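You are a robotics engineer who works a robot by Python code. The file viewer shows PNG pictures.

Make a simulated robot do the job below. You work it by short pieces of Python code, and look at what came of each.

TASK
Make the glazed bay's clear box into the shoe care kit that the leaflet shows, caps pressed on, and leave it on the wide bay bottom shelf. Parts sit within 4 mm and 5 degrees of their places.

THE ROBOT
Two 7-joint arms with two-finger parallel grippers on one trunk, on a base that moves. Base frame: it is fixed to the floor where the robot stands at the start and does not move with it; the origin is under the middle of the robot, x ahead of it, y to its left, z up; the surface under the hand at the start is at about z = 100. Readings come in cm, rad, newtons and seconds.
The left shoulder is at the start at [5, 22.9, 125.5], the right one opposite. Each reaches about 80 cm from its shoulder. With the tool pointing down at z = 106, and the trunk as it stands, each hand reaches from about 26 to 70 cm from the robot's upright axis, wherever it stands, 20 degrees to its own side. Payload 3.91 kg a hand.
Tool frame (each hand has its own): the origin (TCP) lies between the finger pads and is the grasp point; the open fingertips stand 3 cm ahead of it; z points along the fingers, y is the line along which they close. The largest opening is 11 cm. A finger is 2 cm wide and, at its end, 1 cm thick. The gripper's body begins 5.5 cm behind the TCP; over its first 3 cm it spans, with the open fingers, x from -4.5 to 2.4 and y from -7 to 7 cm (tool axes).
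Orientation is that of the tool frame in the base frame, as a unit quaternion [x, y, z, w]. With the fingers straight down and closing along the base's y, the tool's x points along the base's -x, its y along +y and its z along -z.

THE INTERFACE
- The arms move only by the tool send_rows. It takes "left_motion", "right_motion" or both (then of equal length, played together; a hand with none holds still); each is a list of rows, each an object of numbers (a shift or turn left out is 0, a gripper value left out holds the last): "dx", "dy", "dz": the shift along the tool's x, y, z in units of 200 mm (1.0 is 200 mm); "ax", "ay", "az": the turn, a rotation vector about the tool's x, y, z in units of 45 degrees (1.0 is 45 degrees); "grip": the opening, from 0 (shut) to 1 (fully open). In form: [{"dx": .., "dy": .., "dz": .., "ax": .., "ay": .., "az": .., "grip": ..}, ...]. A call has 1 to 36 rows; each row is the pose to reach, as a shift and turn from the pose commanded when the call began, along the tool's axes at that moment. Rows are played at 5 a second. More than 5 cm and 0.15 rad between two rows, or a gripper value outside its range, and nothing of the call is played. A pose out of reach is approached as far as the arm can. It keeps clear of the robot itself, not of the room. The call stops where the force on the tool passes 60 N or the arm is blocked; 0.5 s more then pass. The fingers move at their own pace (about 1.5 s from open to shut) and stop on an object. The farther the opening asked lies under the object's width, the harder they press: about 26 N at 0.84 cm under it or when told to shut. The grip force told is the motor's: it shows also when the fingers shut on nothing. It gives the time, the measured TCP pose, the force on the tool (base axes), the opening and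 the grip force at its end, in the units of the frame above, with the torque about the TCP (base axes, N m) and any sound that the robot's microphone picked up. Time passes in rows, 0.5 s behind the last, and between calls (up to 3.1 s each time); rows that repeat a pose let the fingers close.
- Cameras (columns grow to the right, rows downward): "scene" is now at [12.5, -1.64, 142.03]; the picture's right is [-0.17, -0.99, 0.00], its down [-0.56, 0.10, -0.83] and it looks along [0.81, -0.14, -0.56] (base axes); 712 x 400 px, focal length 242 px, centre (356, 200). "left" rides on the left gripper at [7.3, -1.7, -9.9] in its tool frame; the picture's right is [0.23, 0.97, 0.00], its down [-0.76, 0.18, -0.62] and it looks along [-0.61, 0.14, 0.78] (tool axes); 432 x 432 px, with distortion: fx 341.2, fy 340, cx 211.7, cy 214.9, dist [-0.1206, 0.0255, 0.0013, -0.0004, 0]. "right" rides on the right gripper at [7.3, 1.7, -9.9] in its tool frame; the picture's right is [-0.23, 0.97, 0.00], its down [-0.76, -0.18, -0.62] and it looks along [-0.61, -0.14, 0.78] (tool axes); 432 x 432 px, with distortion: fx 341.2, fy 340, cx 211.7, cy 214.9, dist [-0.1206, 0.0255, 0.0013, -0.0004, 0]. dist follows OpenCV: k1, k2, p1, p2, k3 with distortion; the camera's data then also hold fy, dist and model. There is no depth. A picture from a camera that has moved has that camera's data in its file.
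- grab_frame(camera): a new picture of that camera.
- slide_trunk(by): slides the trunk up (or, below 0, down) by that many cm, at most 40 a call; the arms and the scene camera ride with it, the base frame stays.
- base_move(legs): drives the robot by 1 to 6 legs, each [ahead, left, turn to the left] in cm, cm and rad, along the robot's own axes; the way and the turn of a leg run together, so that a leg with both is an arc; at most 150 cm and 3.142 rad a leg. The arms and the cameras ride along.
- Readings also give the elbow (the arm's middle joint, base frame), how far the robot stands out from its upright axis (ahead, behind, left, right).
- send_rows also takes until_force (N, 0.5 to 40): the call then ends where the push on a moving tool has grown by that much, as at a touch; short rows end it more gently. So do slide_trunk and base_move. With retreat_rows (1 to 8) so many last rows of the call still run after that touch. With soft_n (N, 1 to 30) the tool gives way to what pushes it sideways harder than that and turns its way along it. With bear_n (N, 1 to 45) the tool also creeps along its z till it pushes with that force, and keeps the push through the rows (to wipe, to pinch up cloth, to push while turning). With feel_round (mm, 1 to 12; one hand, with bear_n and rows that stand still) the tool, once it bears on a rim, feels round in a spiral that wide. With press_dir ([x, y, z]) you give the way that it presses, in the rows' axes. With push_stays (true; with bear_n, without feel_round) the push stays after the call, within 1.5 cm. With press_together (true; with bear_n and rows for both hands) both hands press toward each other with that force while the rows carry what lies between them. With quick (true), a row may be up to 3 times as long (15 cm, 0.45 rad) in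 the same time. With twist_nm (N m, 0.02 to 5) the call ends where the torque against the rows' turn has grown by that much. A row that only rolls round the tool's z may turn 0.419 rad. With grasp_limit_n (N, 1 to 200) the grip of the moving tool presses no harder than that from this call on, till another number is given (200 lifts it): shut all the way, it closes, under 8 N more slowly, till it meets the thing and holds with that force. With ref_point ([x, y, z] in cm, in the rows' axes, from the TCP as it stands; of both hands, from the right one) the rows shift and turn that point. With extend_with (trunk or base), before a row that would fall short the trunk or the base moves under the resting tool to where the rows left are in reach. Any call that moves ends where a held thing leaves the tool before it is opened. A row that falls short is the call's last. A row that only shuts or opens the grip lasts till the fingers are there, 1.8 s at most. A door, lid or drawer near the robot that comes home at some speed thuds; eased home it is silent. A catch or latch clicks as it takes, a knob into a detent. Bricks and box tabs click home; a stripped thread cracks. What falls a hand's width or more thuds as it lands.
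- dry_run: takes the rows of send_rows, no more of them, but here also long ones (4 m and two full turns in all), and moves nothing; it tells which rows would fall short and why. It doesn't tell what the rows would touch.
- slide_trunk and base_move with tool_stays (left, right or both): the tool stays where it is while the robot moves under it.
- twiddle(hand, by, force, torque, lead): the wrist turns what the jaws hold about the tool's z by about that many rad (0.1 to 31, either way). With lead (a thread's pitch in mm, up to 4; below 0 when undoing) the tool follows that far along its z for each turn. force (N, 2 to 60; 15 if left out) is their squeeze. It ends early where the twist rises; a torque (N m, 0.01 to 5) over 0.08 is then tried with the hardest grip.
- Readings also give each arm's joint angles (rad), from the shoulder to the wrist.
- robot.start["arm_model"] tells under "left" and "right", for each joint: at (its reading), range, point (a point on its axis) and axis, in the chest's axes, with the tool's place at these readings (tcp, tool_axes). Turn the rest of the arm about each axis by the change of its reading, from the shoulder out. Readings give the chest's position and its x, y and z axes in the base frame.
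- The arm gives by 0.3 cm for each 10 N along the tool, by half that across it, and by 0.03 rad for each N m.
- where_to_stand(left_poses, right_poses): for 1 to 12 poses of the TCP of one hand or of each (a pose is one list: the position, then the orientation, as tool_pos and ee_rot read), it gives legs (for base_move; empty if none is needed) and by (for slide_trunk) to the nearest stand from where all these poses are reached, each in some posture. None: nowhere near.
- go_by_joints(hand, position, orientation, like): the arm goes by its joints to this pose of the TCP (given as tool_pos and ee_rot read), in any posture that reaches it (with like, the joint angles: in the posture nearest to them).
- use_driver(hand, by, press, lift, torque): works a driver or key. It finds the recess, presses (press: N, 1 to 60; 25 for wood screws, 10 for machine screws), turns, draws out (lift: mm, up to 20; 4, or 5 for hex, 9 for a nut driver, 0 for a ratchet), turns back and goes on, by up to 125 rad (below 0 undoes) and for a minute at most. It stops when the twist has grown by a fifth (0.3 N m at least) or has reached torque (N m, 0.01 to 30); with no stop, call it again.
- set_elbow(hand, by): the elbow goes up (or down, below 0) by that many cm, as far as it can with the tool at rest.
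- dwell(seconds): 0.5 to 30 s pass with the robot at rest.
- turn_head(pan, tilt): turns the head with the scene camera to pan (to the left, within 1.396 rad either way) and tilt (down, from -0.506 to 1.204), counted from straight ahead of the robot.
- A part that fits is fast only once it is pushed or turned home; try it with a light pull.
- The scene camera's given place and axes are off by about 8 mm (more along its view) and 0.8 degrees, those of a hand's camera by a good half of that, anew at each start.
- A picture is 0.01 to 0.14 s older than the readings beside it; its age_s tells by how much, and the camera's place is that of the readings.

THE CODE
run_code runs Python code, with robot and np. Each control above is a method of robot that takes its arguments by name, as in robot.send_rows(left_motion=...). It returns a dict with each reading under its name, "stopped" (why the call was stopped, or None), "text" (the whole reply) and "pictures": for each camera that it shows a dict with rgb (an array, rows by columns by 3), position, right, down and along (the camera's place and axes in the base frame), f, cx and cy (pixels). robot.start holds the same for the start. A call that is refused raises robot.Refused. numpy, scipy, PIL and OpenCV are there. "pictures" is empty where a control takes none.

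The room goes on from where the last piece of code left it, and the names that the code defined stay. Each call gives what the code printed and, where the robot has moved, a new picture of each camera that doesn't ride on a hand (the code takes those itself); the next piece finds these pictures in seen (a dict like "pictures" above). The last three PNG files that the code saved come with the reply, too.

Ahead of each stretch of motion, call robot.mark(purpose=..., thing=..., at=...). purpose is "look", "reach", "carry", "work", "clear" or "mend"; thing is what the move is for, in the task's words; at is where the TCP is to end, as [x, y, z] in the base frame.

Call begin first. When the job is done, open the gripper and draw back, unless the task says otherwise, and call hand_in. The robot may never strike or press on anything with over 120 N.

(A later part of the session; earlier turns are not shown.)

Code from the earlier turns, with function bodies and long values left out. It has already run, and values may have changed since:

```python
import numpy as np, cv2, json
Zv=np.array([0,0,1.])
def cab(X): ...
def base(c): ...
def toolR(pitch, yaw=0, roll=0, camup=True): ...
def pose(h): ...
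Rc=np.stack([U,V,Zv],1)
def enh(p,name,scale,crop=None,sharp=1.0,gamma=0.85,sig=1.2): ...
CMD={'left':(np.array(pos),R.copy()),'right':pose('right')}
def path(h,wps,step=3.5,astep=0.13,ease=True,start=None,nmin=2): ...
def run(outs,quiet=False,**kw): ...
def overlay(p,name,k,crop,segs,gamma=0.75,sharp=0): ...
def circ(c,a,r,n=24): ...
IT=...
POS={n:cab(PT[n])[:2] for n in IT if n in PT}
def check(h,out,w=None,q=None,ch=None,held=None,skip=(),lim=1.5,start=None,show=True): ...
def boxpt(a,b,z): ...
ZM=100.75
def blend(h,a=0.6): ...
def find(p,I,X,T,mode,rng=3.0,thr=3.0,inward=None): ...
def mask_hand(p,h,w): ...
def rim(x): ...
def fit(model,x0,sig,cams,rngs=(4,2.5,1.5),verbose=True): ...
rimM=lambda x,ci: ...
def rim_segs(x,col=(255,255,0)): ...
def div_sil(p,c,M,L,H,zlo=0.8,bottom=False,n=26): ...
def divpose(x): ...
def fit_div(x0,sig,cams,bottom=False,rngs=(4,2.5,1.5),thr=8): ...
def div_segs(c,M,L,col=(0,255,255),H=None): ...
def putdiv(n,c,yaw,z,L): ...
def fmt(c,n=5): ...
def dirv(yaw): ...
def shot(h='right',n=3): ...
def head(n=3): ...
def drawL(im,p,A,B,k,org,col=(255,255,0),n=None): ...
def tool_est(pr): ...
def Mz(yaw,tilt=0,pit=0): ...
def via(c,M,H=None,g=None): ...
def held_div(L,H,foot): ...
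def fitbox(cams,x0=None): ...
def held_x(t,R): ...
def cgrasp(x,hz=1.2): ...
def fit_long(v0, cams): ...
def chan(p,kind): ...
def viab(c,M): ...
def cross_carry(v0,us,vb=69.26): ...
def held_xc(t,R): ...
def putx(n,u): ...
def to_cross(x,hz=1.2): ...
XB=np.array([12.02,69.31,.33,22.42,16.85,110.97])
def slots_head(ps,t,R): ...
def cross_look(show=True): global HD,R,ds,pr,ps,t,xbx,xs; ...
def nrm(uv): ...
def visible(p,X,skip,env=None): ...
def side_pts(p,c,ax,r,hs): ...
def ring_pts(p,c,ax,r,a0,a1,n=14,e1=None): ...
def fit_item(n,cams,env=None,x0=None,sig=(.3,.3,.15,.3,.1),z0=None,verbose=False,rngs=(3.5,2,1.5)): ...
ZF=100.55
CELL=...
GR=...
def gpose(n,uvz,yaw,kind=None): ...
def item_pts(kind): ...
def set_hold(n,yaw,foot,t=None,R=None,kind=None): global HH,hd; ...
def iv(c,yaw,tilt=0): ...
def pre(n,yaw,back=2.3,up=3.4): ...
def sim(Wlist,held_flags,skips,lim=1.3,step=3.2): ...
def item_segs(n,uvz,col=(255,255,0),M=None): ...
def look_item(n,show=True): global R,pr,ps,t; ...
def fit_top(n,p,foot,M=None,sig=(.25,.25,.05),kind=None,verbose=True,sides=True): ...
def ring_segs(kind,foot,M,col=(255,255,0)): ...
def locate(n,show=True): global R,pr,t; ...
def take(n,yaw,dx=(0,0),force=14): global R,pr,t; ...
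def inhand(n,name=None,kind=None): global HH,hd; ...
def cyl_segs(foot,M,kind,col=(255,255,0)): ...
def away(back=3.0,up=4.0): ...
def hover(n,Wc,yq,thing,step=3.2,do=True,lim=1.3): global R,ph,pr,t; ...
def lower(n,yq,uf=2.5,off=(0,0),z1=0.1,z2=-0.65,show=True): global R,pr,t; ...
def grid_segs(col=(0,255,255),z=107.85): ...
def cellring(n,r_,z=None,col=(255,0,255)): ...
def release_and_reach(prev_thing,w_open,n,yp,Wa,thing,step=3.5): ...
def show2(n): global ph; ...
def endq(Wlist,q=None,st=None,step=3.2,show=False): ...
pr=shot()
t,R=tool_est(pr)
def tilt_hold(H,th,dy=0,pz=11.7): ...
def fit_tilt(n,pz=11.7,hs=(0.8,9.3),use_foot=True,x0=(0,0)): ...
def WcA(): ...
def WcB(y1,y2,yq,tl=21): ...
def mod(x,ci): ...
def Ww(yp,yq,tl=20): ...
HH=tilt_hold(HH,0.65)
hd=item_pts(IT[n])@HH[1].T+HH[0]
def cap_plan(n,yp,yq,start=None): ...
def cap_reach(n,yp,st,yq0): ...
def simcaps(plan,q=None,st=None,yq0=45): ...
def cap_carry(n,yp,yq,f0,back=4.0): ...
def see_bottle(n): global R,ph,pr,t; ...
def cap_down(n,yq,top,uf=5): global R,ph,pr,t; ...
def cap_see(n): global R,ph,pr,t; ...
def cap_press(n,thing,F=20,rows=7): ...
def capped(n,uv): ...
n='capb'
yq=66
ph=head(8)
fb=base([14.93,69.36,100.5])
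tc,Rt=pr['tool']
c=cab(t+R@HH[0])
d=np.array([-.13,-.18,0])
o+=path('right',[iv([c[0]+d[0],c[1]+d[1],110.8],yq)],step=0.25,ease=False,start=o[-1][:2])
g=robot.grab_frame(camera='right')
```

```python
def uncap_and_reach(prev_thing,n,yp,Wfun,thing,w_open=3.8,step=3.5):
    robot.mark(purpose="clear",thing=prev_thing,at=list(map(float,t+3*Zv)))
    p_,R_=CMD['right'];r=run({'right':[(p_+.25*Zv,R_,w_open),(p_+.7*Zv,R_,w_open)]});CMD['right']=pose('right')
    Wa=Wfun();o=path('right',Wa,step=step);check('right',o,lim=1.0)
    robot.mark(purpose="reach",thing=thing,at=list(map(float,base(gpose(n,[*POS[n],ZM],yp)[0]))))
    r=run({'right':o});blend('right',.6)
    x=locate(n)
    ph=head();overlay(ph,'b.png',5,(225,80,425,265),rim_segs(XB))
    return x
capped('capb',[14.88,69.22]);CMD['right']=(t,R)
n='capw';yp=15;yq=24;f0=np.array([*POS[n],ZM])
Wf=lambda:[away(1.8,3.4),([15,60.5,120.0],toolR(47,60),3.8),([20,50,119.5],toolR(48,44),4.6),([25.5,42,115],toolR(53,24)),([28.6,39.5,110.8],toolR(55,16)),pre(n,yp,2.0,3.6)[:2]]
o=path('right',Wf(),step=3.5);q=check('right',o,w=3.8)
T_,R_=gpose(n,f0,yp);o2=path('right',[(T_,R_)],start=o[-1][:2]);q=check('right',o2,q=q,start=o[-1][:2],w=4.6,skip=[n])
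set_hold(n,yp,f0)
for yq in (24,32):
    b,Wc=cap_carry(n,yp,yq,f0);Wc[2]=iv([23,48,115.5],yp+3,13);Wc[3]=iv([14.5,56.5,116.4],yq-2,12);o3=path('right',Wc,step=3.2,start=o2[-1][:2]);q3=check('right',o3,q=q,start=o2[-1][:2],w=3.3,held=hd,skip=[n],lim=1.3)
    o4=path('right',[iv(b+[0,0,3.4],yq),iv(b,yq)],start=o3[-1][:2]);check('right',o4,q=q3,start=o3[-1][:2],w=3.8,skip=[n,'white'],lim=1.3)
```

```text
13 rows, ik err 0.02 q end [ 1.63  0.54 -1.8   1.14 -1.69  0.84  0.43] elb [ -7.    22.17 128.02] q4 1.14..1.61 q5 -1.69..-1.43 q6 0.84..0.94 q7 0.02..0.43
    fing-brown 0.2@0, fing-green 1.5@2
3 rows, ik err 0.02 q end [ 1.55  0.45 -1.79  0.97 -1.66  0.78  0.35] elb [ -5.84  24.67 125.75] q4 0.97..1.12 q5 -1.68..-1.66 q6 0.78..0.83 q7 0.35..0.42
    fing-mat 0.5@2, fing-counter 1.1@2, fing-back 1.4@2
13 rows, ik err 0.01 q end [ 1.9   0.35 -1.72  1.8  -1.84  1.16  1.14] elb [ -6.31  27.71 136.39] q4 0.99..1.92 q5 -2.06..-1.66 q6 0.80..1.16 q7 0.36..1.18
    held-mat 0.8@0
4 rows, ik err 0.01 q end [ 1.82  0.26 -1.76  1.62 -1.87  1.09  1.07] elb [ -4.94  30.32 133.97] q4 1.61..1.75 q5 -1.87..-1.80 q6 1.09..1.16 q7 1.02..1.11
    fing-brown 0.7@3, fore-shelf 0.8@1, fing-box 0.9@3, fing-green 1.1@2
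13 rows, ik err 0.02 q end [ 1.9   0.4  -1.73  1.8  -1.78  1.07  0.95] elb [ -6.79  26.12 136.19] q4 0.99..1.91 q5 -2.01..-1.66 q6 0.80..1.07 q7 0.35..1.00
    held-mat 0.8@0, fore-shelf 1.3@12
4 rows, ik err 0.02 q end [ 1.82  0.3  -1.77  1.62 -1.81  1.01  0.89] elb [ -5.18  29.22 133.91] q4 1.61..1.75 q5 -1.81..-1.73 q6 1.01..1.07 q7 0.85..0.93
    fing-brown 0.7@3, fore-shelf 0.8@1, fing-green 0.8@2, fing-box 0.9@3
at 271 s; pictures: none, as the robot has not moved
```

```python
def try_capw(yp,yq,ya,yb,show=True):
    W=[away(1.8,3.4),([15,60.5,120.0],toolR(47,ya),3.8),([20,50,119.5],toolR(48,yb),4.6),([25.5,41,115],toolR(53,(yb+2*yp)/3)),(pre(n,yp,3.4,6.3)[0],toolR(55,yp+1)),pre(n,yp,2.0,3.6)[:2]]
    o=path('right',W,step=3.5);q=check('right',o,w=3.8,lim=1.0)
    T_,R_=gpose(n,f0,yp);o2=path('right',[(T_,R_)],start=o[-1][:2]);q=check('right',o2,q=q,start=o[-1][:2],w=4.6,skip=[n,'mat','counter'])
    set_hold(n,yp,f0);b,Wc=cap_carry(n,yp,yq,f0);Wc[2]=iv([23,48,115.3],yp+3,13);Wc[3]=iv([14.5,56.3,116.2],yq+3,12);Wc[4]=iv(b-4*dirv(yq)+[0,0,3.6],yq,4)
    o3=path('right',Wc,step=3.2,start=o2[-1][:2]);q3=check('right',o3,q=q,start=o2[-1][:2],w=3.3,held=hd,skip=[n,'mat'],lim=1.6)
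    o4=path('right',[iv(b+[0,0,3.3],yq,2),iv(b+[0,0,2],yq),iv(b,yq)],start=o3[-1][:2]);check('right',o4,q=q3,start=o3[-1][:2],w=3.8,skip=[n,'white'],lim=1.6)
for a_ in ((30,24,45,32),(35,24,38,32),(30,28,65,60)):
    print(a_);try_capw(*a_)
```

```text
(30, 24, 45, 32)
15 rows, ik err 0.02 q end [ 1.59  0.56 -1.73  1.04 -1.44  0.84 -0.07] elb [ -7.2   21.75 127.04] q4 1.04..1.69 q5 -1.70..-1.43 q6 0.84..0.95 q7 -0.07..0.57
    fing-brown 0.2@0
3 rows, ik err 0.01 q end [ 1.51  0.46 -1.71  0.87 -1.41  0.8  -0.16] elb [ -5.95  24.52 124.82] q4 0.87..1.01 q5 -1.44..-1.41 q6 0.80..0.83 q7 -0.16..-0.08
    fing-back 0.8@2
13 rows, ik err 0.01 q end [ 1.91  0.37 -1.74  1.85 -1.91  1.13  1.2 ] elb [ -6.44  27.23 136.33] q4 0.89..1.92 q5 -2.02..-1.42 q6 0.76..1.13 q7 -0.14..1.20
    fing-back 1.3@0, held-counter 1.3@0
4 rows, ik err 0.02 q end [ 1.82  0.26 -1.77  1.62 -1.86  1.09  1.07] elb [ -4.98  30.35 134.14] q4 1.62..1.80 q5 -1.90..-1.84 q6 1.09..1.13 q7 1.06..1.17
    fing-brown 0.7@3, fing-box 0.9@3, fore-shelf 1.1@1, fing-green 1.1@2
(35, 24, 38, 32)
16 rows, ik err 0.02 q end [ 1.57  0.55 -1.7   0.98 -1.36  0.87 -0.24] elb [ -7.09  21.96 126.67] q4 0.98..1.71 q5 -1.78..-1.36 q6 0.87..0.95 q7 -0.24..0.75
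    fing-brown 0.2@0, fore-shelf 1.0@4
3 rows, ik err 0.01 q end [ 1.49  0.45 -1.68  0.82 -1.33  0.83 -0.33] elb [ -5.85  24.83 124.48] q4 0.82..0.96 q5 -1.36..-1.33 q6 0.83..0.86 q7 -0.33..-0.25
    fing-back 0.6@2, cam-back 1.3@2
13 rows, ik err 0.01 q end [ 1.92  0.36 -1.75  1.85 -1.91  1.12  1.21] elb [ -6.52  27.28 136.6 ] q4 0.84..1.92 q5 -2.01..-1.34 q6 0.74..1.12 q7 -0.31..1.21
    fing-back 1.1@0, held-counter 1.3@0, cam-back 1.4@0
4 rows, ik err 0.02 q end [ 1.83  0.26 -1.78  1.62 -1.86  1.08  1.07] elb [ -5.03  30.4  134.38] q4 1.62..1.80 q5 -1.89..-1.83 q6 1.08..1.12 q7 1.06..1.17
    fing-brown 0.7@3, fing-box 0.9@3, fore-shelf 1.0@1, fing-green 1.1@2
(30, 28, 65, 60)
14 rows, ik err 0.01 q end [ 1.57  0.56 -1.69  1.04 -1.47  0.86 -0.07] elb [ -7.23  21.7  126.56] q4 1.04..1.56 q5 -1.47..-1.29 q6 0.86..0.99 q7 -0.30..0.03
    fing-brown 0.1@0
3 rows, ik err 0.01 q end [ 1.49  0.46 -1.67  0.87 -1.45  0.81 -0.15] elb [ -6.    24.48 124.42] q4 0.87..1.01 q5 -1.47..-1.45 q6 0.81..0.85 q7 -0.15..-0.08
    fing-back 0.8@2
13 rows, ik err 0.01 q end [ 1.86  0.4  -1.7   1.85 -1.91  1.12  1.1 ] elb [ -6.44  26.17 135.14] q4 0.89..1.91 q5 -1.98..-1.45 q6 0.79..1.12 q7 -0.14..1.10
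    fing-back 1.3@0, held-counter 1.3@0
4 rows, ik err 0.02 q end [ 1.79  0.29 -1.73  1.63 -1.86  1.08  0.97] elb [ -4.92  29.61 133.17] q4 1.62..1.80 q5 -1.89..-1.84 q6 1.08..1.11 q7 0.96..1.07
    fing-brown 0.7@2, fing-box 0.9@3, fing-green 1.0@2, fore-shelf 1.5@1
at 271 s; pictures: none, as the robot has not moved
```

```python
yp=28;yq=28;ya=65;yb=60
Wf=lambda:[away(1.8,3.4),([15,60.5,120.0],toolR(47,ya),3.8),([20,50,119.5],toolR(48,yb),4.6),([25.5,41,115],toolR(53,(yb+2*yp)/3)),(pre(n,yp,3.4,6.3)[0],toolR(55,yp+1)),pre(n,yp,2.0,3.6)[:2]]
x=uncap_and_reach('brown cap',n,yp,Wf,'white cap')
```

```text
t 272.0 stopped: None
  right [ 14.45  68.23 114.46] pitch 55.1 yaw 65.5 w 3.77 gf 0.1 F(uvz) [ 0.21  0.37 -1.3 ] T [0.   0.   0.01] q [1.698, 0.218, -1.653, 1.381, -1.447, 0.932, 0.01] elb [ -3.73  31.5  130.33]
  > right joints allow a turn about the tool's z of: [3.84, -2.967]
14 rows, ik err 0.02 q end [ 1.57  0.57 -1.7   1.06 -1.51  0.85  0.  ] elb [ -7.21  21.59 126.75] q4 1.06..1.56 q5 -1.51..-1.29 q6 0.85..0.99 q7 -0.30..0.03
    fing-brown 0.0@0
t 275.2 stopped: None
  right [ 29.85  39.31 107.78] pitch 54.7 yaw 28.4 w 4.55 gf 0.1 F(uvz) [-0.92 -0.05  0.3 ] T [-0.01 -0.02  0.  ] q [1.58, 0.56, -1.7, 1.058, -1.504, 0.852, 0.002] elb [ -7.24  21.6  126.32]
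  > right joints allow a turn about the tool's z of: [2.967, -2.967]
fit [ 0.2  -0.09  0.02] 36:0.18
at 275 s; pictures: scene, a.png, b.png
```

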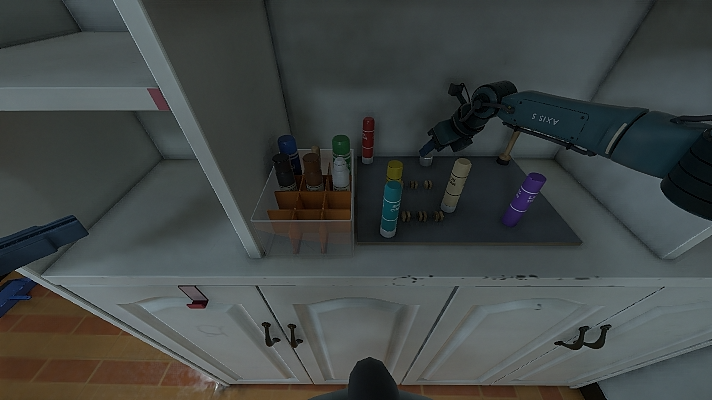

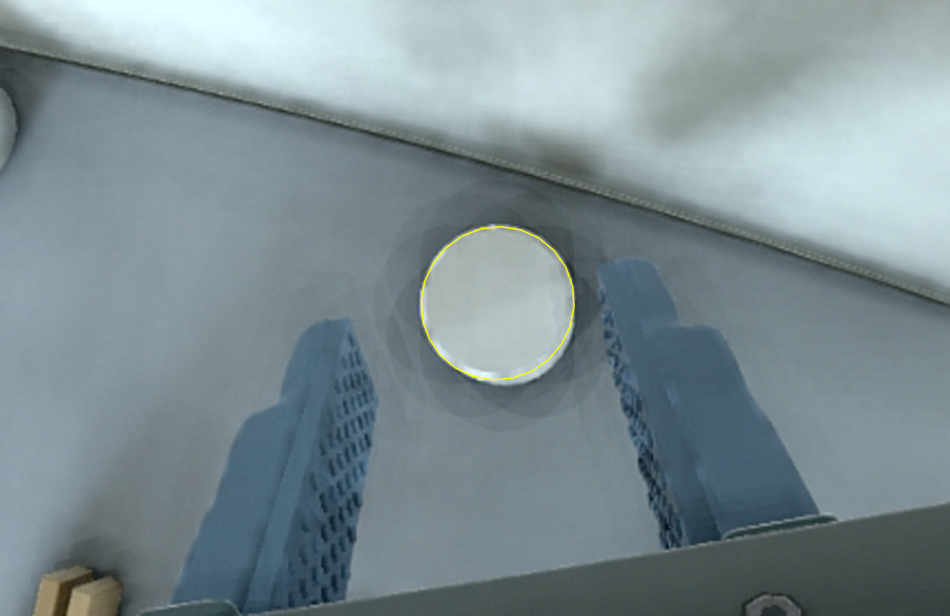

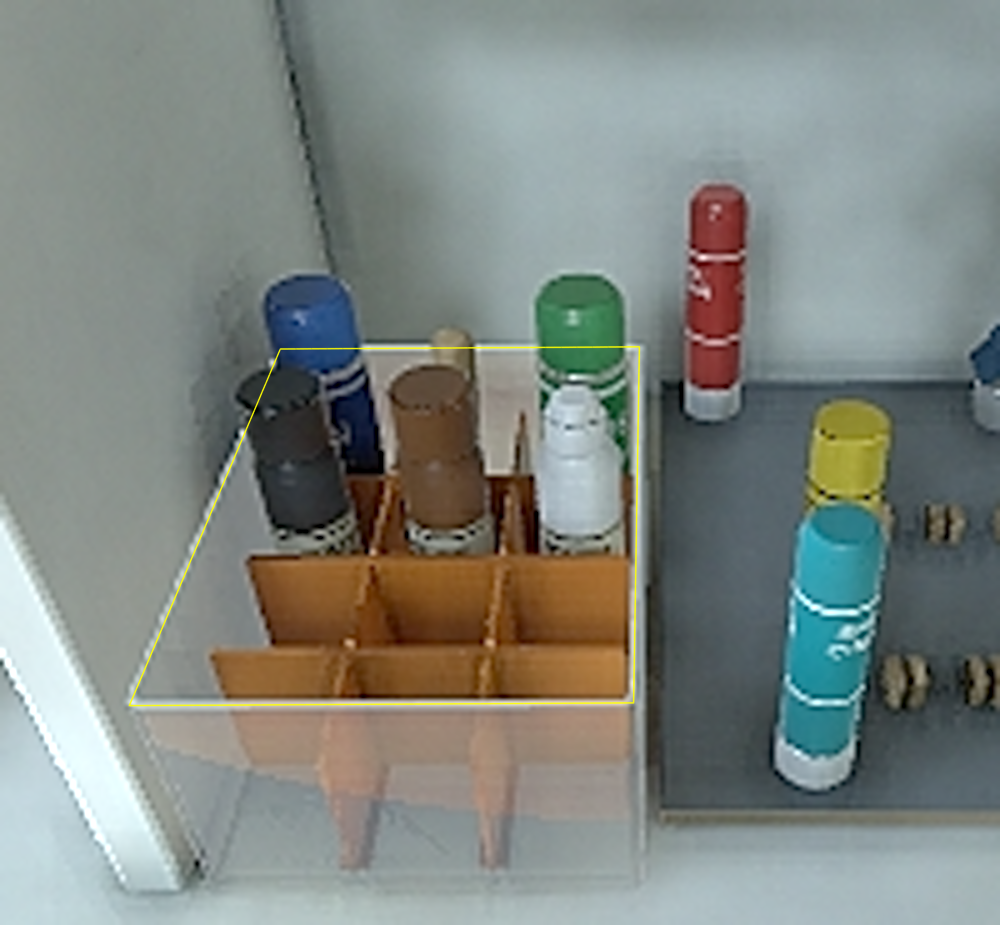

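```python
take(n,yp,x[:2]*.9,force=35)
print(cab(t))
b,Wc=cap_carry(n,yp,yq,f0);Wc[2]=iv([23,48,115.3],yp+3,13);Wc[3]=iv([14.5,56.3,116.2],yq+3,12);Wc[4]=iv(b-4*dirv(yq)+[0,0,3.7],yq,3)
o=path('right',Wc,step=3.2);q=check('right',o,held=hd,lim=1.6)
o4=path('right',[iv(b+[0,0,3.4],yq),iv(b,yq)],start=o[-1][:2]);check('right',o4,q=q,start=o[-1][:2],w=3.8,skip=[n,'white'],lim=1.6)
```

```text
t 276.9 stopped: None
  right [ 31.53  39.93 104.48] pitch 55.1 yaw 28.4 w 3.28 gf 26.4 F(uvz) [ 0.4 -0.3  0.7] T [0. 0. 0.] q [1.503, 0.464, -1.679, 0.887, -1.473, 0.817, -0.094] elb [ -5.83  24.38 124.37]
  > right joints allow a turn about the tool's z of: [3.142, -2.793]
fit [-0.06  0.04  0.02] 17:0.07
in hand: ahead 0.70 left 0.01
[ 31.58  39.95 104.48]
13 rows, ik err 0.01 q end [ 1.88  0.4  -1.69  1.83 -1.87  1.13  1.07] elb [ -6.45  26.37 135.13] q4 0.91..1.91 q5 -1.97..-1.48 q6 0.81..1.13 q7 -0.08..1.07
    held-mat 0.8@0, fing-back 1.2@0, held-counter 1.3@0, fing-mat 1.5@0, cam-back 1.6@0
4 rows, ik err 0.02 q end [ 1.8   0.29 -1.73  1.62 -1.85  1.08  0.96] elb [ -4.94  29.61 133.06] q4 1.61..1.78 q5 -1.85..-1.78 q6 1.08..1.12 q7 0.92..1.03
    fing-brown 0.7@3, fing-green 0.9@2, fing-box 0.9@3, fore-shelf 1.2@1
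at 277 s; pictures: scene, b.png
```

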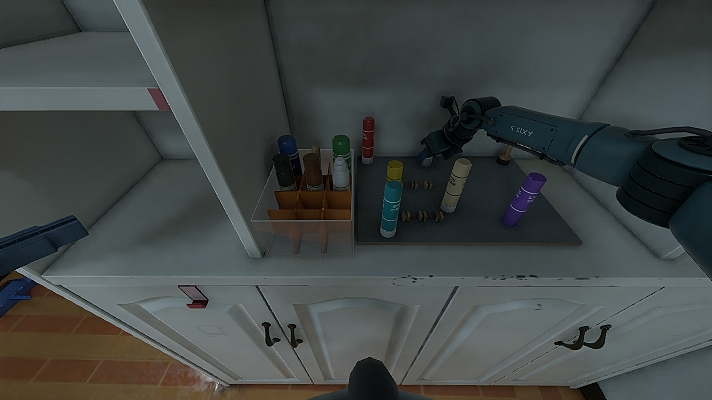

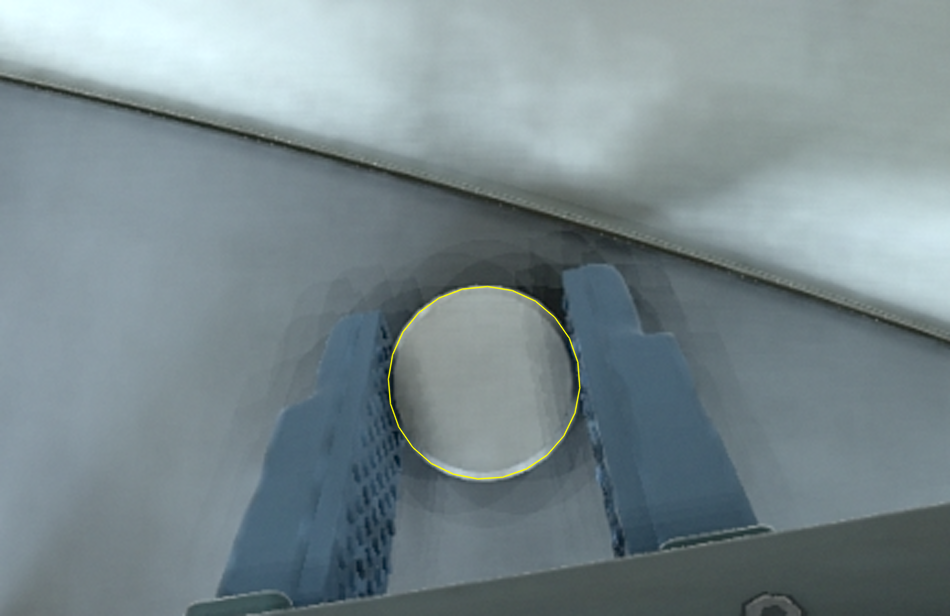

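```python
robot.mark(purpose="carry",thing="white cap",at=list(map(float,base(iv(b,yq)[0]))))
r=run({'right':o});blend('right',.5)
top=see_bottle(n)
overlay(pr,'c.png',8,(165,50,265,160),ring_segs('polish',base([top[0],top[1],100.3]),Rc))
```

```text
t 280.0 stopped: None
  right [ 10.69  61.33 118.52] pitch 52.2 yaw 28.2 w 3.26 gf 25.8 F(uvz) [-0.47  0.18  0.5 ] T [-0.02 -0.02  0.  ] q [1.869, 0.391, -1.684, 1.826, -1.871, 1.136, 1.07] elb [ -6.34  26.84 134.64]
  > right joints allow a turn about the tool's z of: [2.618, -4.014]
fit [ 0.08  0.   -0.05] 16:0.12
in hand: ahead 0.78 left 0.01
fit [-0.06 -0.04 -0.06] 27:0.27
bottle [ 14.87  63.43 100.3 ] top by tool [ 14.83  63.4  112.71] cap [ 11.58  61.78 114.86] axis [-0.04 -0.02  1.  ]
at 280 s; pictures: scene, b.png, a.png, c.png
```

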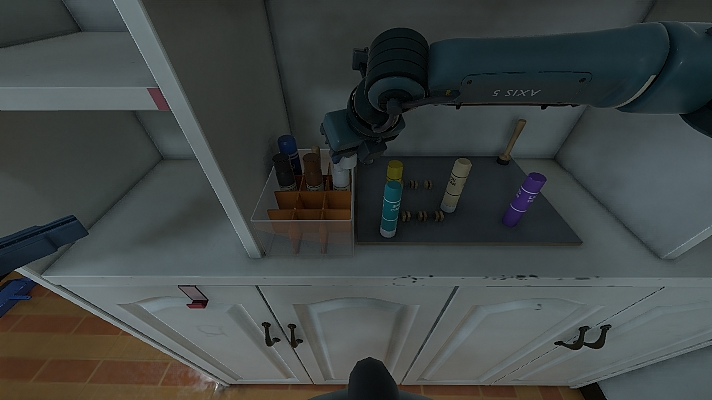

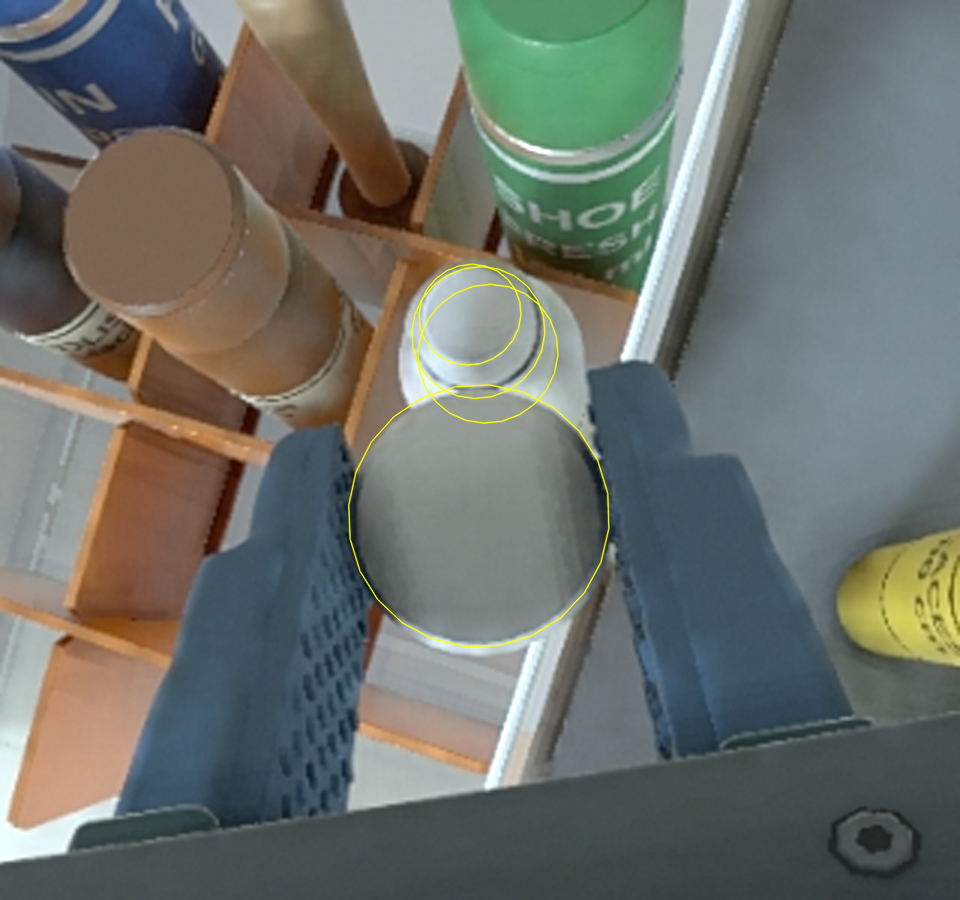

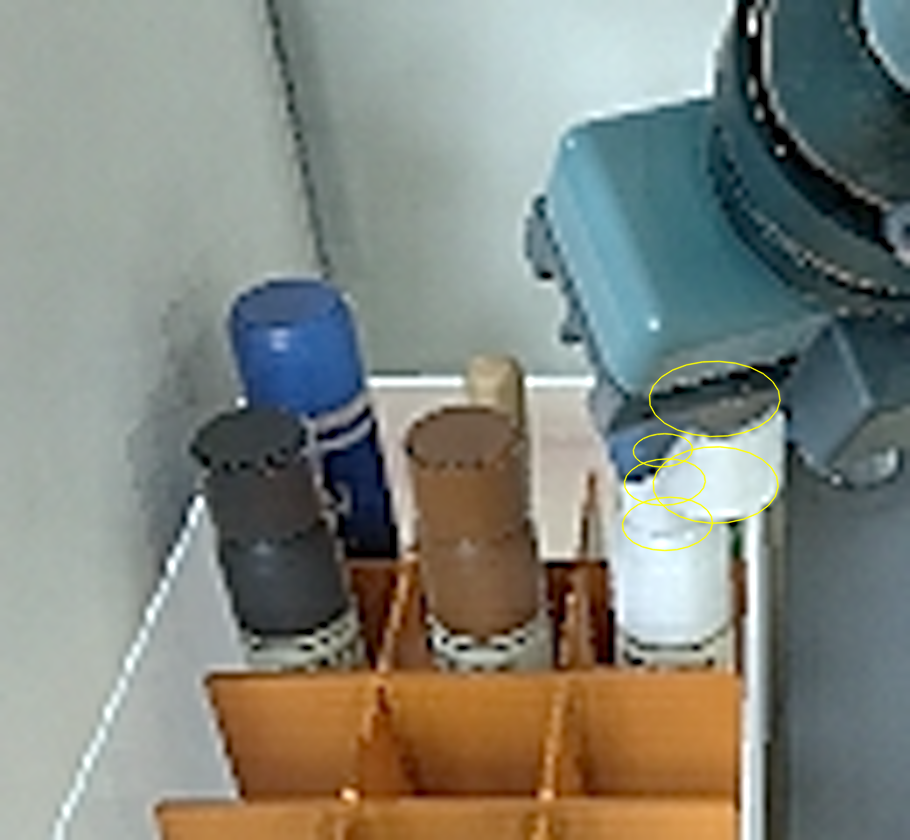

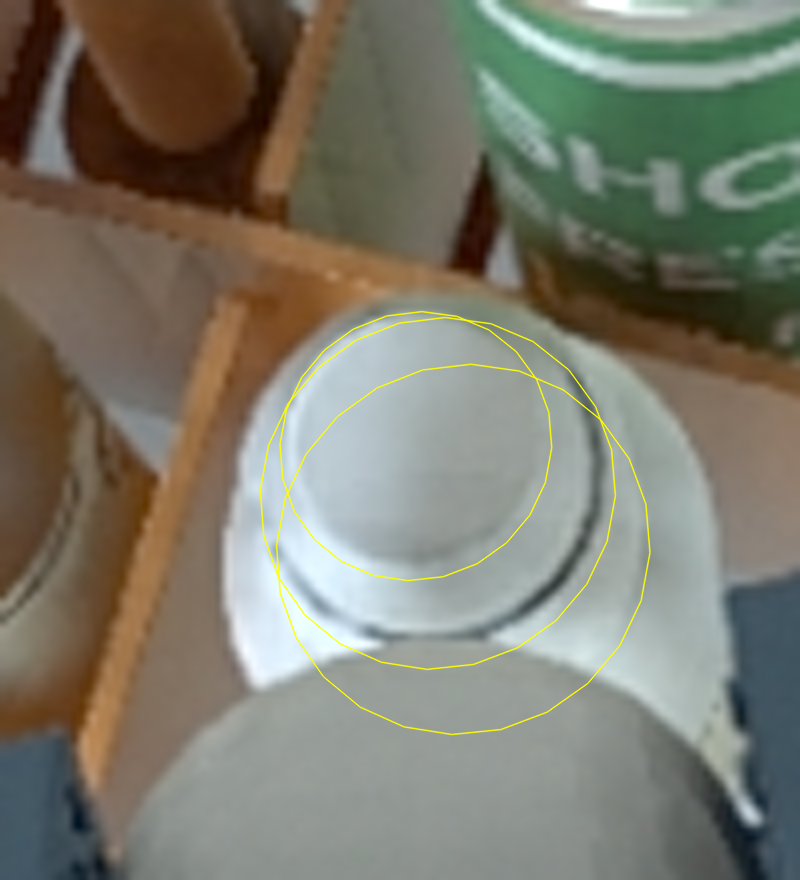

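```python
HH=(HH[0]-0.06*HH[1][:,0],HH[1])
tgt=np.array([14.89,63.43,0])-0.14*dirv(yq)
r=cap_down(n,yq,tgt)
if cab(t+R@HH[0])[2]<111.75:
    CMD['right']=(t,R);r=cap_press(n,'white cap')
```

```text
t 284.7 stopped: stopped in row 15 (right hand): the force on the tool changed by as much as was asked; the commanded pose now lies on the row's line, as far along as the tool got
  right [ 14.06  63.07 115.02] pitch 54.7 yaw 28.4 w 3.26 gf 25.7 F(uvz) [ 1.1  -0.21  0.3 ] T [-0.03 -0.03 -0.02] q [1.803, 0.298, -1.724, 1.642, -1.854, 1.08, 0.979] elb [ -4.94  29.37 133.03]
  > right joints allow a turn about the tool's z of: [2.094, -4.014]
  > stopped in row 15 (right hand): the force on the tool changed by as much as was asked; the commanded pose now lies on the row's line, as far along as the tool got
fit [-0.02 -0.    0.02] 17:0.09
in hand: ahead 0.70 left 0.00
cap [ 14.73  63.4  111.3 ] axis [-0.   -0.01  1.  ]
t 286.3 stopped: None
  right [ 14.09  62.94 114.94] pitch 53.8 yaw 28.3 w 3.26 gf 26.1 F(uvz) [ 0.52 -0.37 20.4 ] T [ 0.06 -0.13 -0.02] q [1.796, 0.302, -1.726, 1.649, -1.881, 1.07, 0.991] elb [ -4.85  29.41 132.82]
  > right joints allow a turn about the tool's z of: [2.094, -4.014]
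  > heard: snap
fit [-0.    0.    0.02] 14:0.09
in hand: ahead 0.70 left 0.01
cap [ 14.8   63.37 111.25] axis [-0.02 -0.01  1.  ]
at 286 s; pictures: scene, b.png, a.png
```

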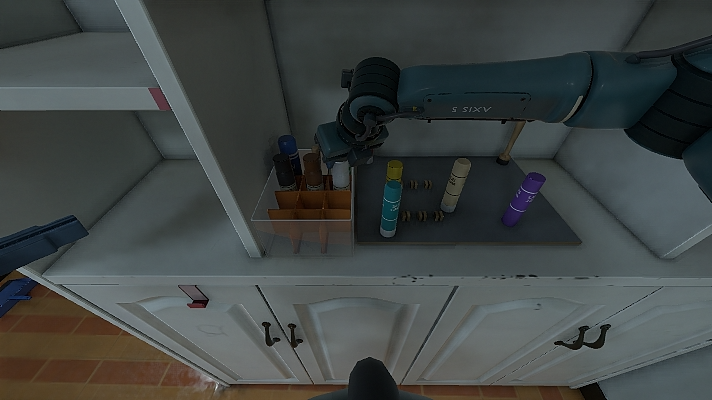

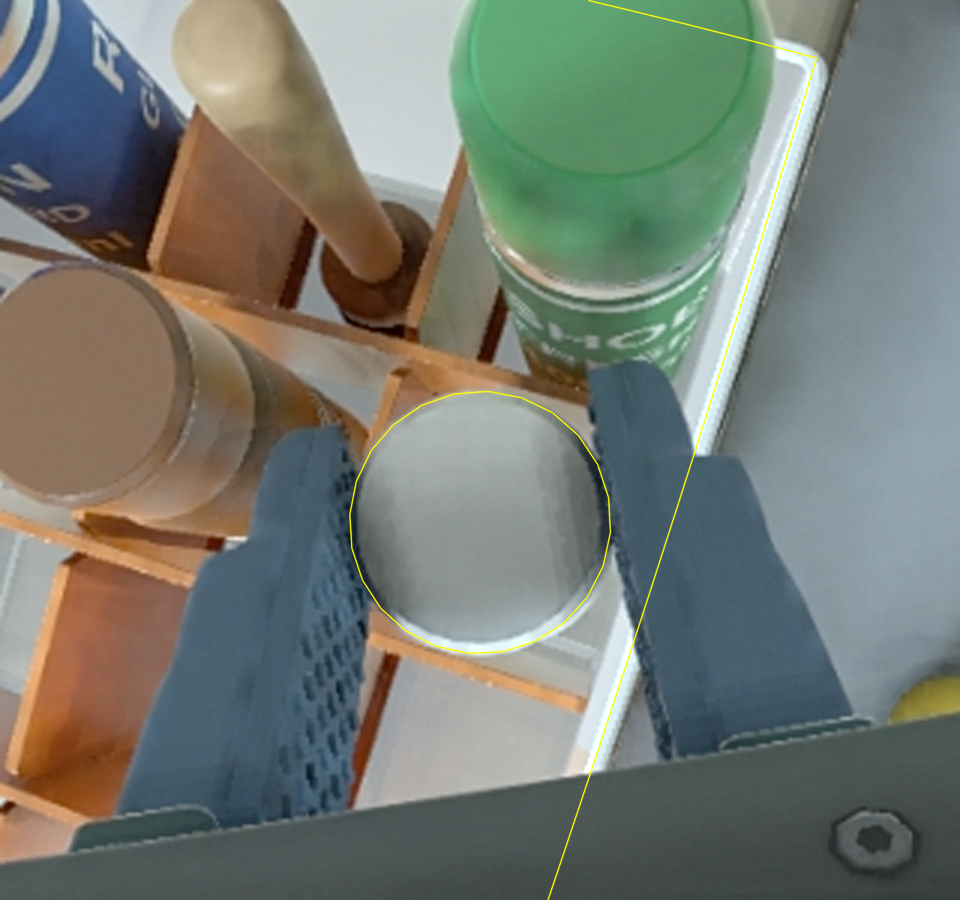

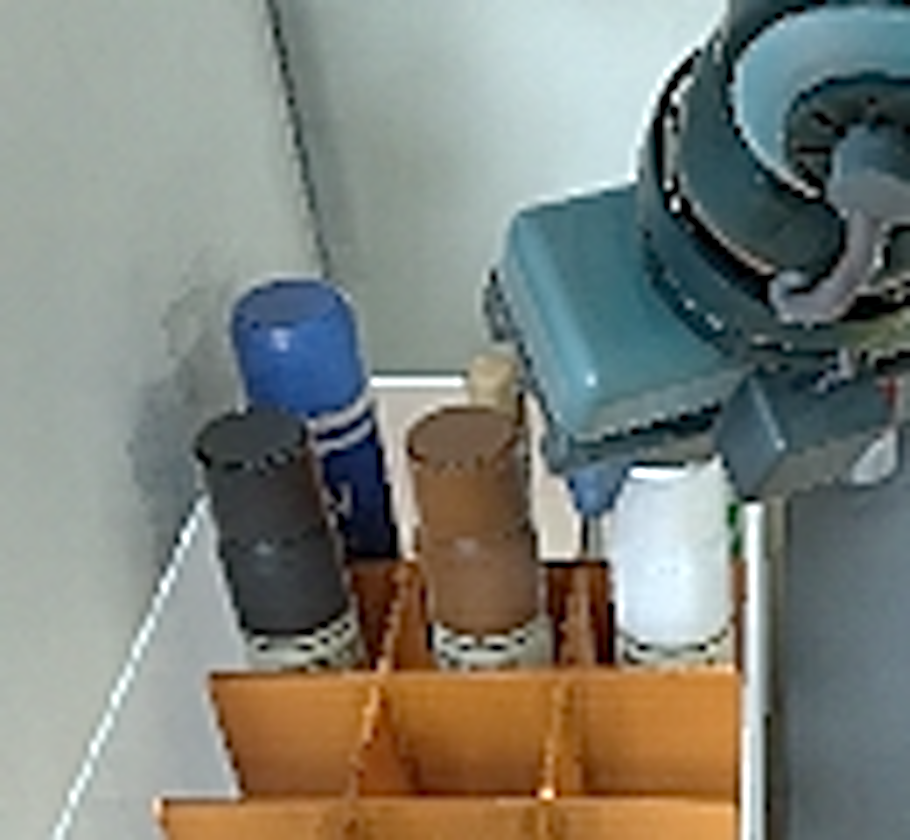

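```python
capped('capw',[14.82,63.42]);CMD['right']=(t,R)
GR['lace']=(42,1.2,13.45,3.0)
n='yellow';f0=np.array([*POS[n],ZM]);cell=boxpt(*CELL[n],ZF);yq=76
def Wy(yp,yq,ym,tl=20): return [iv(f0+[0,0,2.5],yp),iv([13.0,54,108],yp,6),iv([11,57,112.2],(yp+ym)/2,tl),iv([9.4,61,112.7],ym,tl+1),iv([9.0,65.5,112.2],(ym+yq)/2,tl-1),iv([9.1,71,109.5],yq,8),iv(cell+[0,0,7.8],yq,1)]
def Wry(yp): return [away(1.8,3.4),([12,58,119.3],toolR(47,(28+yp)/2),3.8),(pre(n,yp)[0]+[0,0.7,1.0],toolR(43,yp),4.4),pre(n,yp)[:2]]
for yp,ym in ((30,40),(40,45),(55,60),(65,70)):
    set_hold(n,yp,f0);print('---',yp,ym)
    sim([Wry(yp),[gpose(n,f0,yp)],Wy(yp,yq,ym),[iv(cell-[0,0,.3],yq)]],[0,0,2.95,3.6],[['white'],[n],[n,'mat'],[n,'counter','L1','x2','x1',('held','box')]])
```

```text
--- 30 40
7 rows, ik err 0.01 q end [ 1.82  0.81 -1.73  2.09 -2.08  0.94  0.99] elb [-12.42  15.5  131.9 ] q4 1.66..2.09 q5 -2.08..-1.83 q6 0.94..1.12 q7 0.98..1.02
    fing-brown 1.1@0
3 rows, ik err 0.02 q end [ 1.75  0.74 -1.76  2.01 -2.18  0.89  1.02] elb [-10.81  16.96 130.29] q4 2.01..2.08 q5 -2.18..-2.09 q6 0.89..0.93 q7 1.00..1.02
    fing-teal 1.2@2
14 rows, ik err 0.02 q end [ 1.89  0.22 -1.73  1.52 -1.18  0.65 -0.1 ] elb [ -5.42  31.79 135.78] q4 1.52..2.32 q5 -2.46..-1.18 q6 0.35..0.94 q7 -0.14..1.27
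    fore-shelf 0.4@13, held-L1 0.7@12, held-box 1.0@13, held-x1 1.1@13, held-x2 1.3@13, cam-shelf 1.3@6
4 rows, ik err 0.01 q end [ 1.79  0.19 -1.85  1.53 -1.29  0.51 -0.07] elb [ -4.48  32.58 132.63] q4 1.52..1.54 q5 -1.29..-1.19 q6 0.51..0.63 q7 -0.10..-0.07
    fing-black 0.5@3, fore-shelf 0.8@0, fing-box 1.1@3, fing-partL 1.2@3
--- 40 45
7 rows, ik err 0.01 q end [ 1.79  0.86 -1.7   2.04 -1.9   0.82  0.67] elb [-13.48  14.2  130.9 ] q4 1.66..2.04 q5 -1.90..-1.83 q6 0.82..1.11 q7 0.66..0.99
    fing-brown 1.2@0
3 rows, ik err 0.02 q end [ 1.71  0.79 -1.73  1.97 -2.    0.77  0.71] elb [-11.69  15.78 129.47] q4 1.97..2.03 q5 -2.00..-1.92 q6 0.77..0.81 q7 0.67..0.71
    fing-teal 1.0@2
13 rows, ik err 0.02 q end [ 1.84  0.22 -1.68  1.52 -1.24  0.69 -0.07] elb [ -5.09  31.62 134.58] q4 1.52..2.29 q5 -2.36..-1.24 q6 0.42..0.80 q7 -0.11..1.09
    held-L1 0.7@11, held-box 1.0@12, fore-shelf 1.0@12, held-x1 1.1@12, held-x2 1.3@12, cam-shelf 1.3@6
4 rows, ik err 0.01 q end [ 1.74  0.2  -1.79  1.53 -1.36  0.56 -0.05] elb [ -4.28  32.24 131.31] q4 1.52..1.54 q5 -1.36..-1.25 q6 0.56..0.67 q7 -0.07..-0.05
    fing-black 0.5@3, fing-box 1.1@3, fing-partL 1.2@3
--- 55 60
8 rows, ik err 0.01 q end [ 1.71  0.9  -1.62  1.91 -1.53  0.77  0.08] elb [-13.97  13.47 129.19] q4 1.66..1.91 q5 -1.86..-1.52 q6 0.77..1.11 q7 0.08..0.99
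    fing-brown 1.2@0
3 rows, ik err 0.02 q end [ 1.65  0.83 -1.65  1.86 -1.61  0.7   0.11] elb [-12.22  15.06 128.02] q4 1.86..1.91 q5 -1.61..-1.54 q6 0.70..0.75 q7 0.09..0.11
    fing-teal 1.2@2
13 rows, ik err 0.01 q end [ 1.75  0.23 -1.56  1.52 -1.36  0.78 -0.04] elb [ -4.53  31.5  132.1 ] q4 1.52..2.13 q5 -1.77..-1.36 q6 0.48..0.78 q7 -0.07..0.36
    held-L1 0.8@11, held-box 1.0@12, held-x1 1.1@12, held-x2 1.3@12, held-counter 1.3@0, cam-shelf 1.3@6
4 rows, ik err 0.01 q end [ 1.64  0.22 -1.67  1.53 -1.48  0.66 -0.02] elb [ -4.03  31.81 128.55] q4 1.52..1.54 q5 -1.48..-1.37 q6 0.66..0.76 q7 -0.04..-0.02
    fing-black 0.5@3, fing-box 1.1@3, fing-partL 1.2@3
--- 65 70
8 rows, ik err 0.02 q end [ 1.63  0.88 -1.53  1.8  -1.3   0.84 -0.29] elb [-13.5   13.78 127.8 ] q4 1.66..1.84 q5 -1.86..-1.30 q6 0.84..1.10 q7 -0.29..0.99
    fing-brown 1.2@0
3 rows, ik err 0.01 q end [ 1.58  0.82 -1.57  1.76 -1.36  0.76 -0.27] elb [-11.97  15.26 126.61] q4 1.76..1.80 q5 -1.36..-1.31 q6 0.76..0.82 q7 -0.29..-0.27
    
13 rows, ik err 0.01 q end [ 1.76  0.23 -1.57  1.52 -1.35  0.77 -0.04] elb [ -4.58  31.5  132.33] q4 1.52..1.99 q5 -1.36..-1.19 q6 0.53..0.80 q7 -0.34..-0.04
    held-L1 0.8@11, held-box 1.0@12, held-x1 1.1@12, held-x2 1.3@12, cam-shelf 1.3@6
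4 rows, ik err 0.01 q end [ 1.65  0.21 -1.68  1.53 -1.47  0.65 -0.02] elb [ -4.05  31.83 128.81] q4 1.52..1.54 q5 -1.47..-1.36 q6 0.65..0.76 q7 -0.04..-0.02
    fing-black 0.5@3, fing-box 1.1@3, fing-partL 1.2@3
at 286 s; pictures: none, as the robot has not moved
```

```python
yp=60;ym=65
robot.mark(purpose="clear",thing="white cap",at=list(map(float,t+3*Zv)))
p_,R_=CMD['right'];r=run({'right':[(p_+.85*Zv,R_,None),(p_+.9*Zv,R_,None),(p_+1.0*Zv,R_,3.8),(p_+1.2*Zv,R_,3.8)]});CMD['right']=pose('right')
Wa=Wry(yp);o=path('right',Wa,step=3.2);check('right',o,lim=1.0)
robot.mark(purpose="reach",thing="yellow laces",at=list(map(float,base(gpose(n,f0,yp)[0]))))
r=run({'right':o});blend('right',.6)
x=locate(n)
ph=head();overlay(ph,'b.png',5,(225,80,425,265),rim_segs(XB))
```

```text
t 287.5 stopped: None
  right [ 14.1   62.89 114.96] pitch 55.1 yaw 28.6 w 3.77 gf 0.2 F(uvz) [ 0.32 -0.02  0.5 ] T [-0.04  0.02 -0.01] q [1.799, 0.297, -1.721, 1.639, -1.852, 1.087, 0.972] elb [ -4.97  29.59 132.93]
  > right joints allow a turn about the tool's z of: [2.094, -4.014]
8 rows, ik err 0.02 q end [ 1.67  0.9  -1.57  1.87 -1.41  0.79 -0.1 ] elb [-13.65  13.43 128.43] q4 1.66..1.88 q5 -1.83..-1.41 q6 0.79..1.12 q7 -0.10..0.97
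    fing-white 0.1@0
t 289.7 stopped: None
  right [ 11.95  49.27 117.59] pitch 42.4 yaw 59.9 w 4.34 gf 0.1 F(uvz) [ 0.32 -0.02 -0.4 ] T [-0.01  0.01 -0.02] q [1.679, 0.895, -1.567, 1.864, -1.407, 0.806, -0.101] elb [-13.57  13.76 128.46]
  > right joints allow a turn about the tool's z of: [3.142, -2.793]
fit [-0.07 -0.09  0.02] 38:0.20
at 290 s; pictures: scene, a.png, b.png
```

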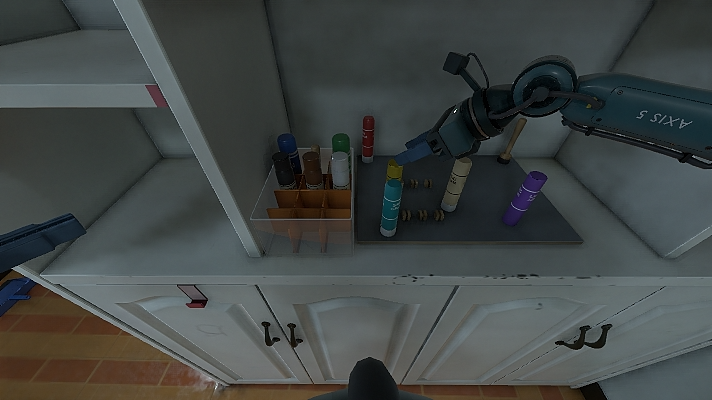

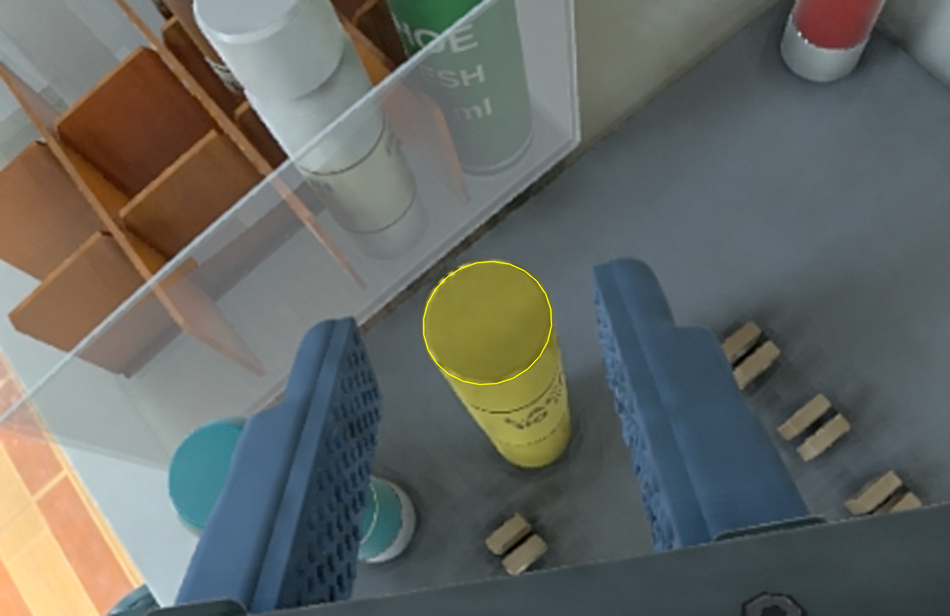

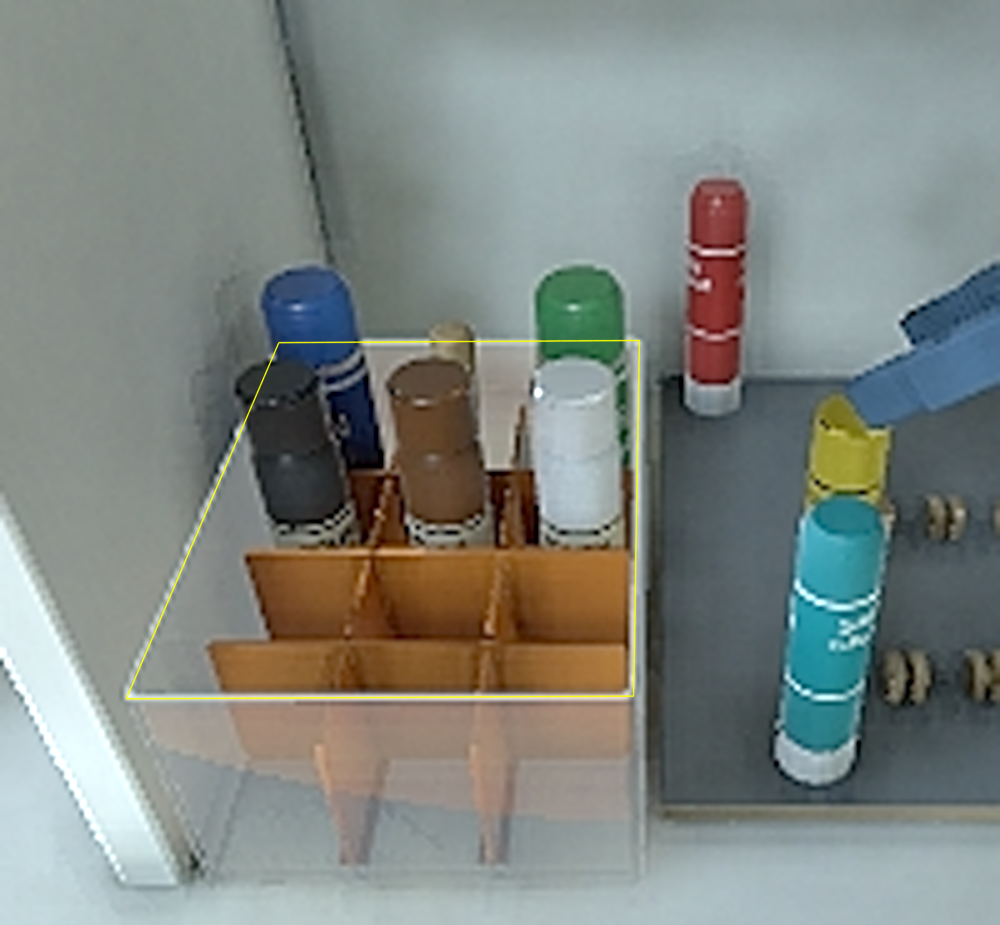

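```python
take(n,yp,x[:2]*.8,force=18)
print(cab(t))
overlay(pr,'a.png',4,(120,100,340,290),cyl_segs(t+R@HH[0],R@HH[1],IT[n]))
o=path('right',Wy(yp,yq,ym),step=3.0);q=check('right',o,held=hd,lim=1.4)
```

```text
t 292.2 stopped: None
  right [ 12.92  51.29 114.27] pitch 41.7 yaw 59.9 w 2.81 gf 14.6 F(uvz) [ 0.02 -0.82  0.2 ] T [-0.02  0.04  0.05] q [1.611, 0.834, -1.599, 1.831, -1.489, 0.724, -0.077] elb [-12.07  14.68 127.07]
  > right joints allow a turn about the tool's z of: [4.189, -2.793]
fit [-0.03  0.01  0.02] 15:0.12
in hand: ahead 1.14 left -0.01
[ 12.98  51.26 114.26]
13 rows, ik err 0.02 q end [ 1.75  0.23 -1.54  1.53 -1.38  0.79 -0.02] elb [ -4.28  31.45 131.66] q4 1.53..2.08 q5 -1.50..-1.38 q6 0.49..0.79 q7 -0.08..0.05
    held-mat 0.7@0, held-L1 0.8@11, held-box 1.0@12, held-x1 1.1@12, cam-shelf 1.3@6, held-counter 1.3@0, held-x2 1.3@12, fing-partL 1.4@12
at 292 s; pictures: scene, b.png, a.png
```

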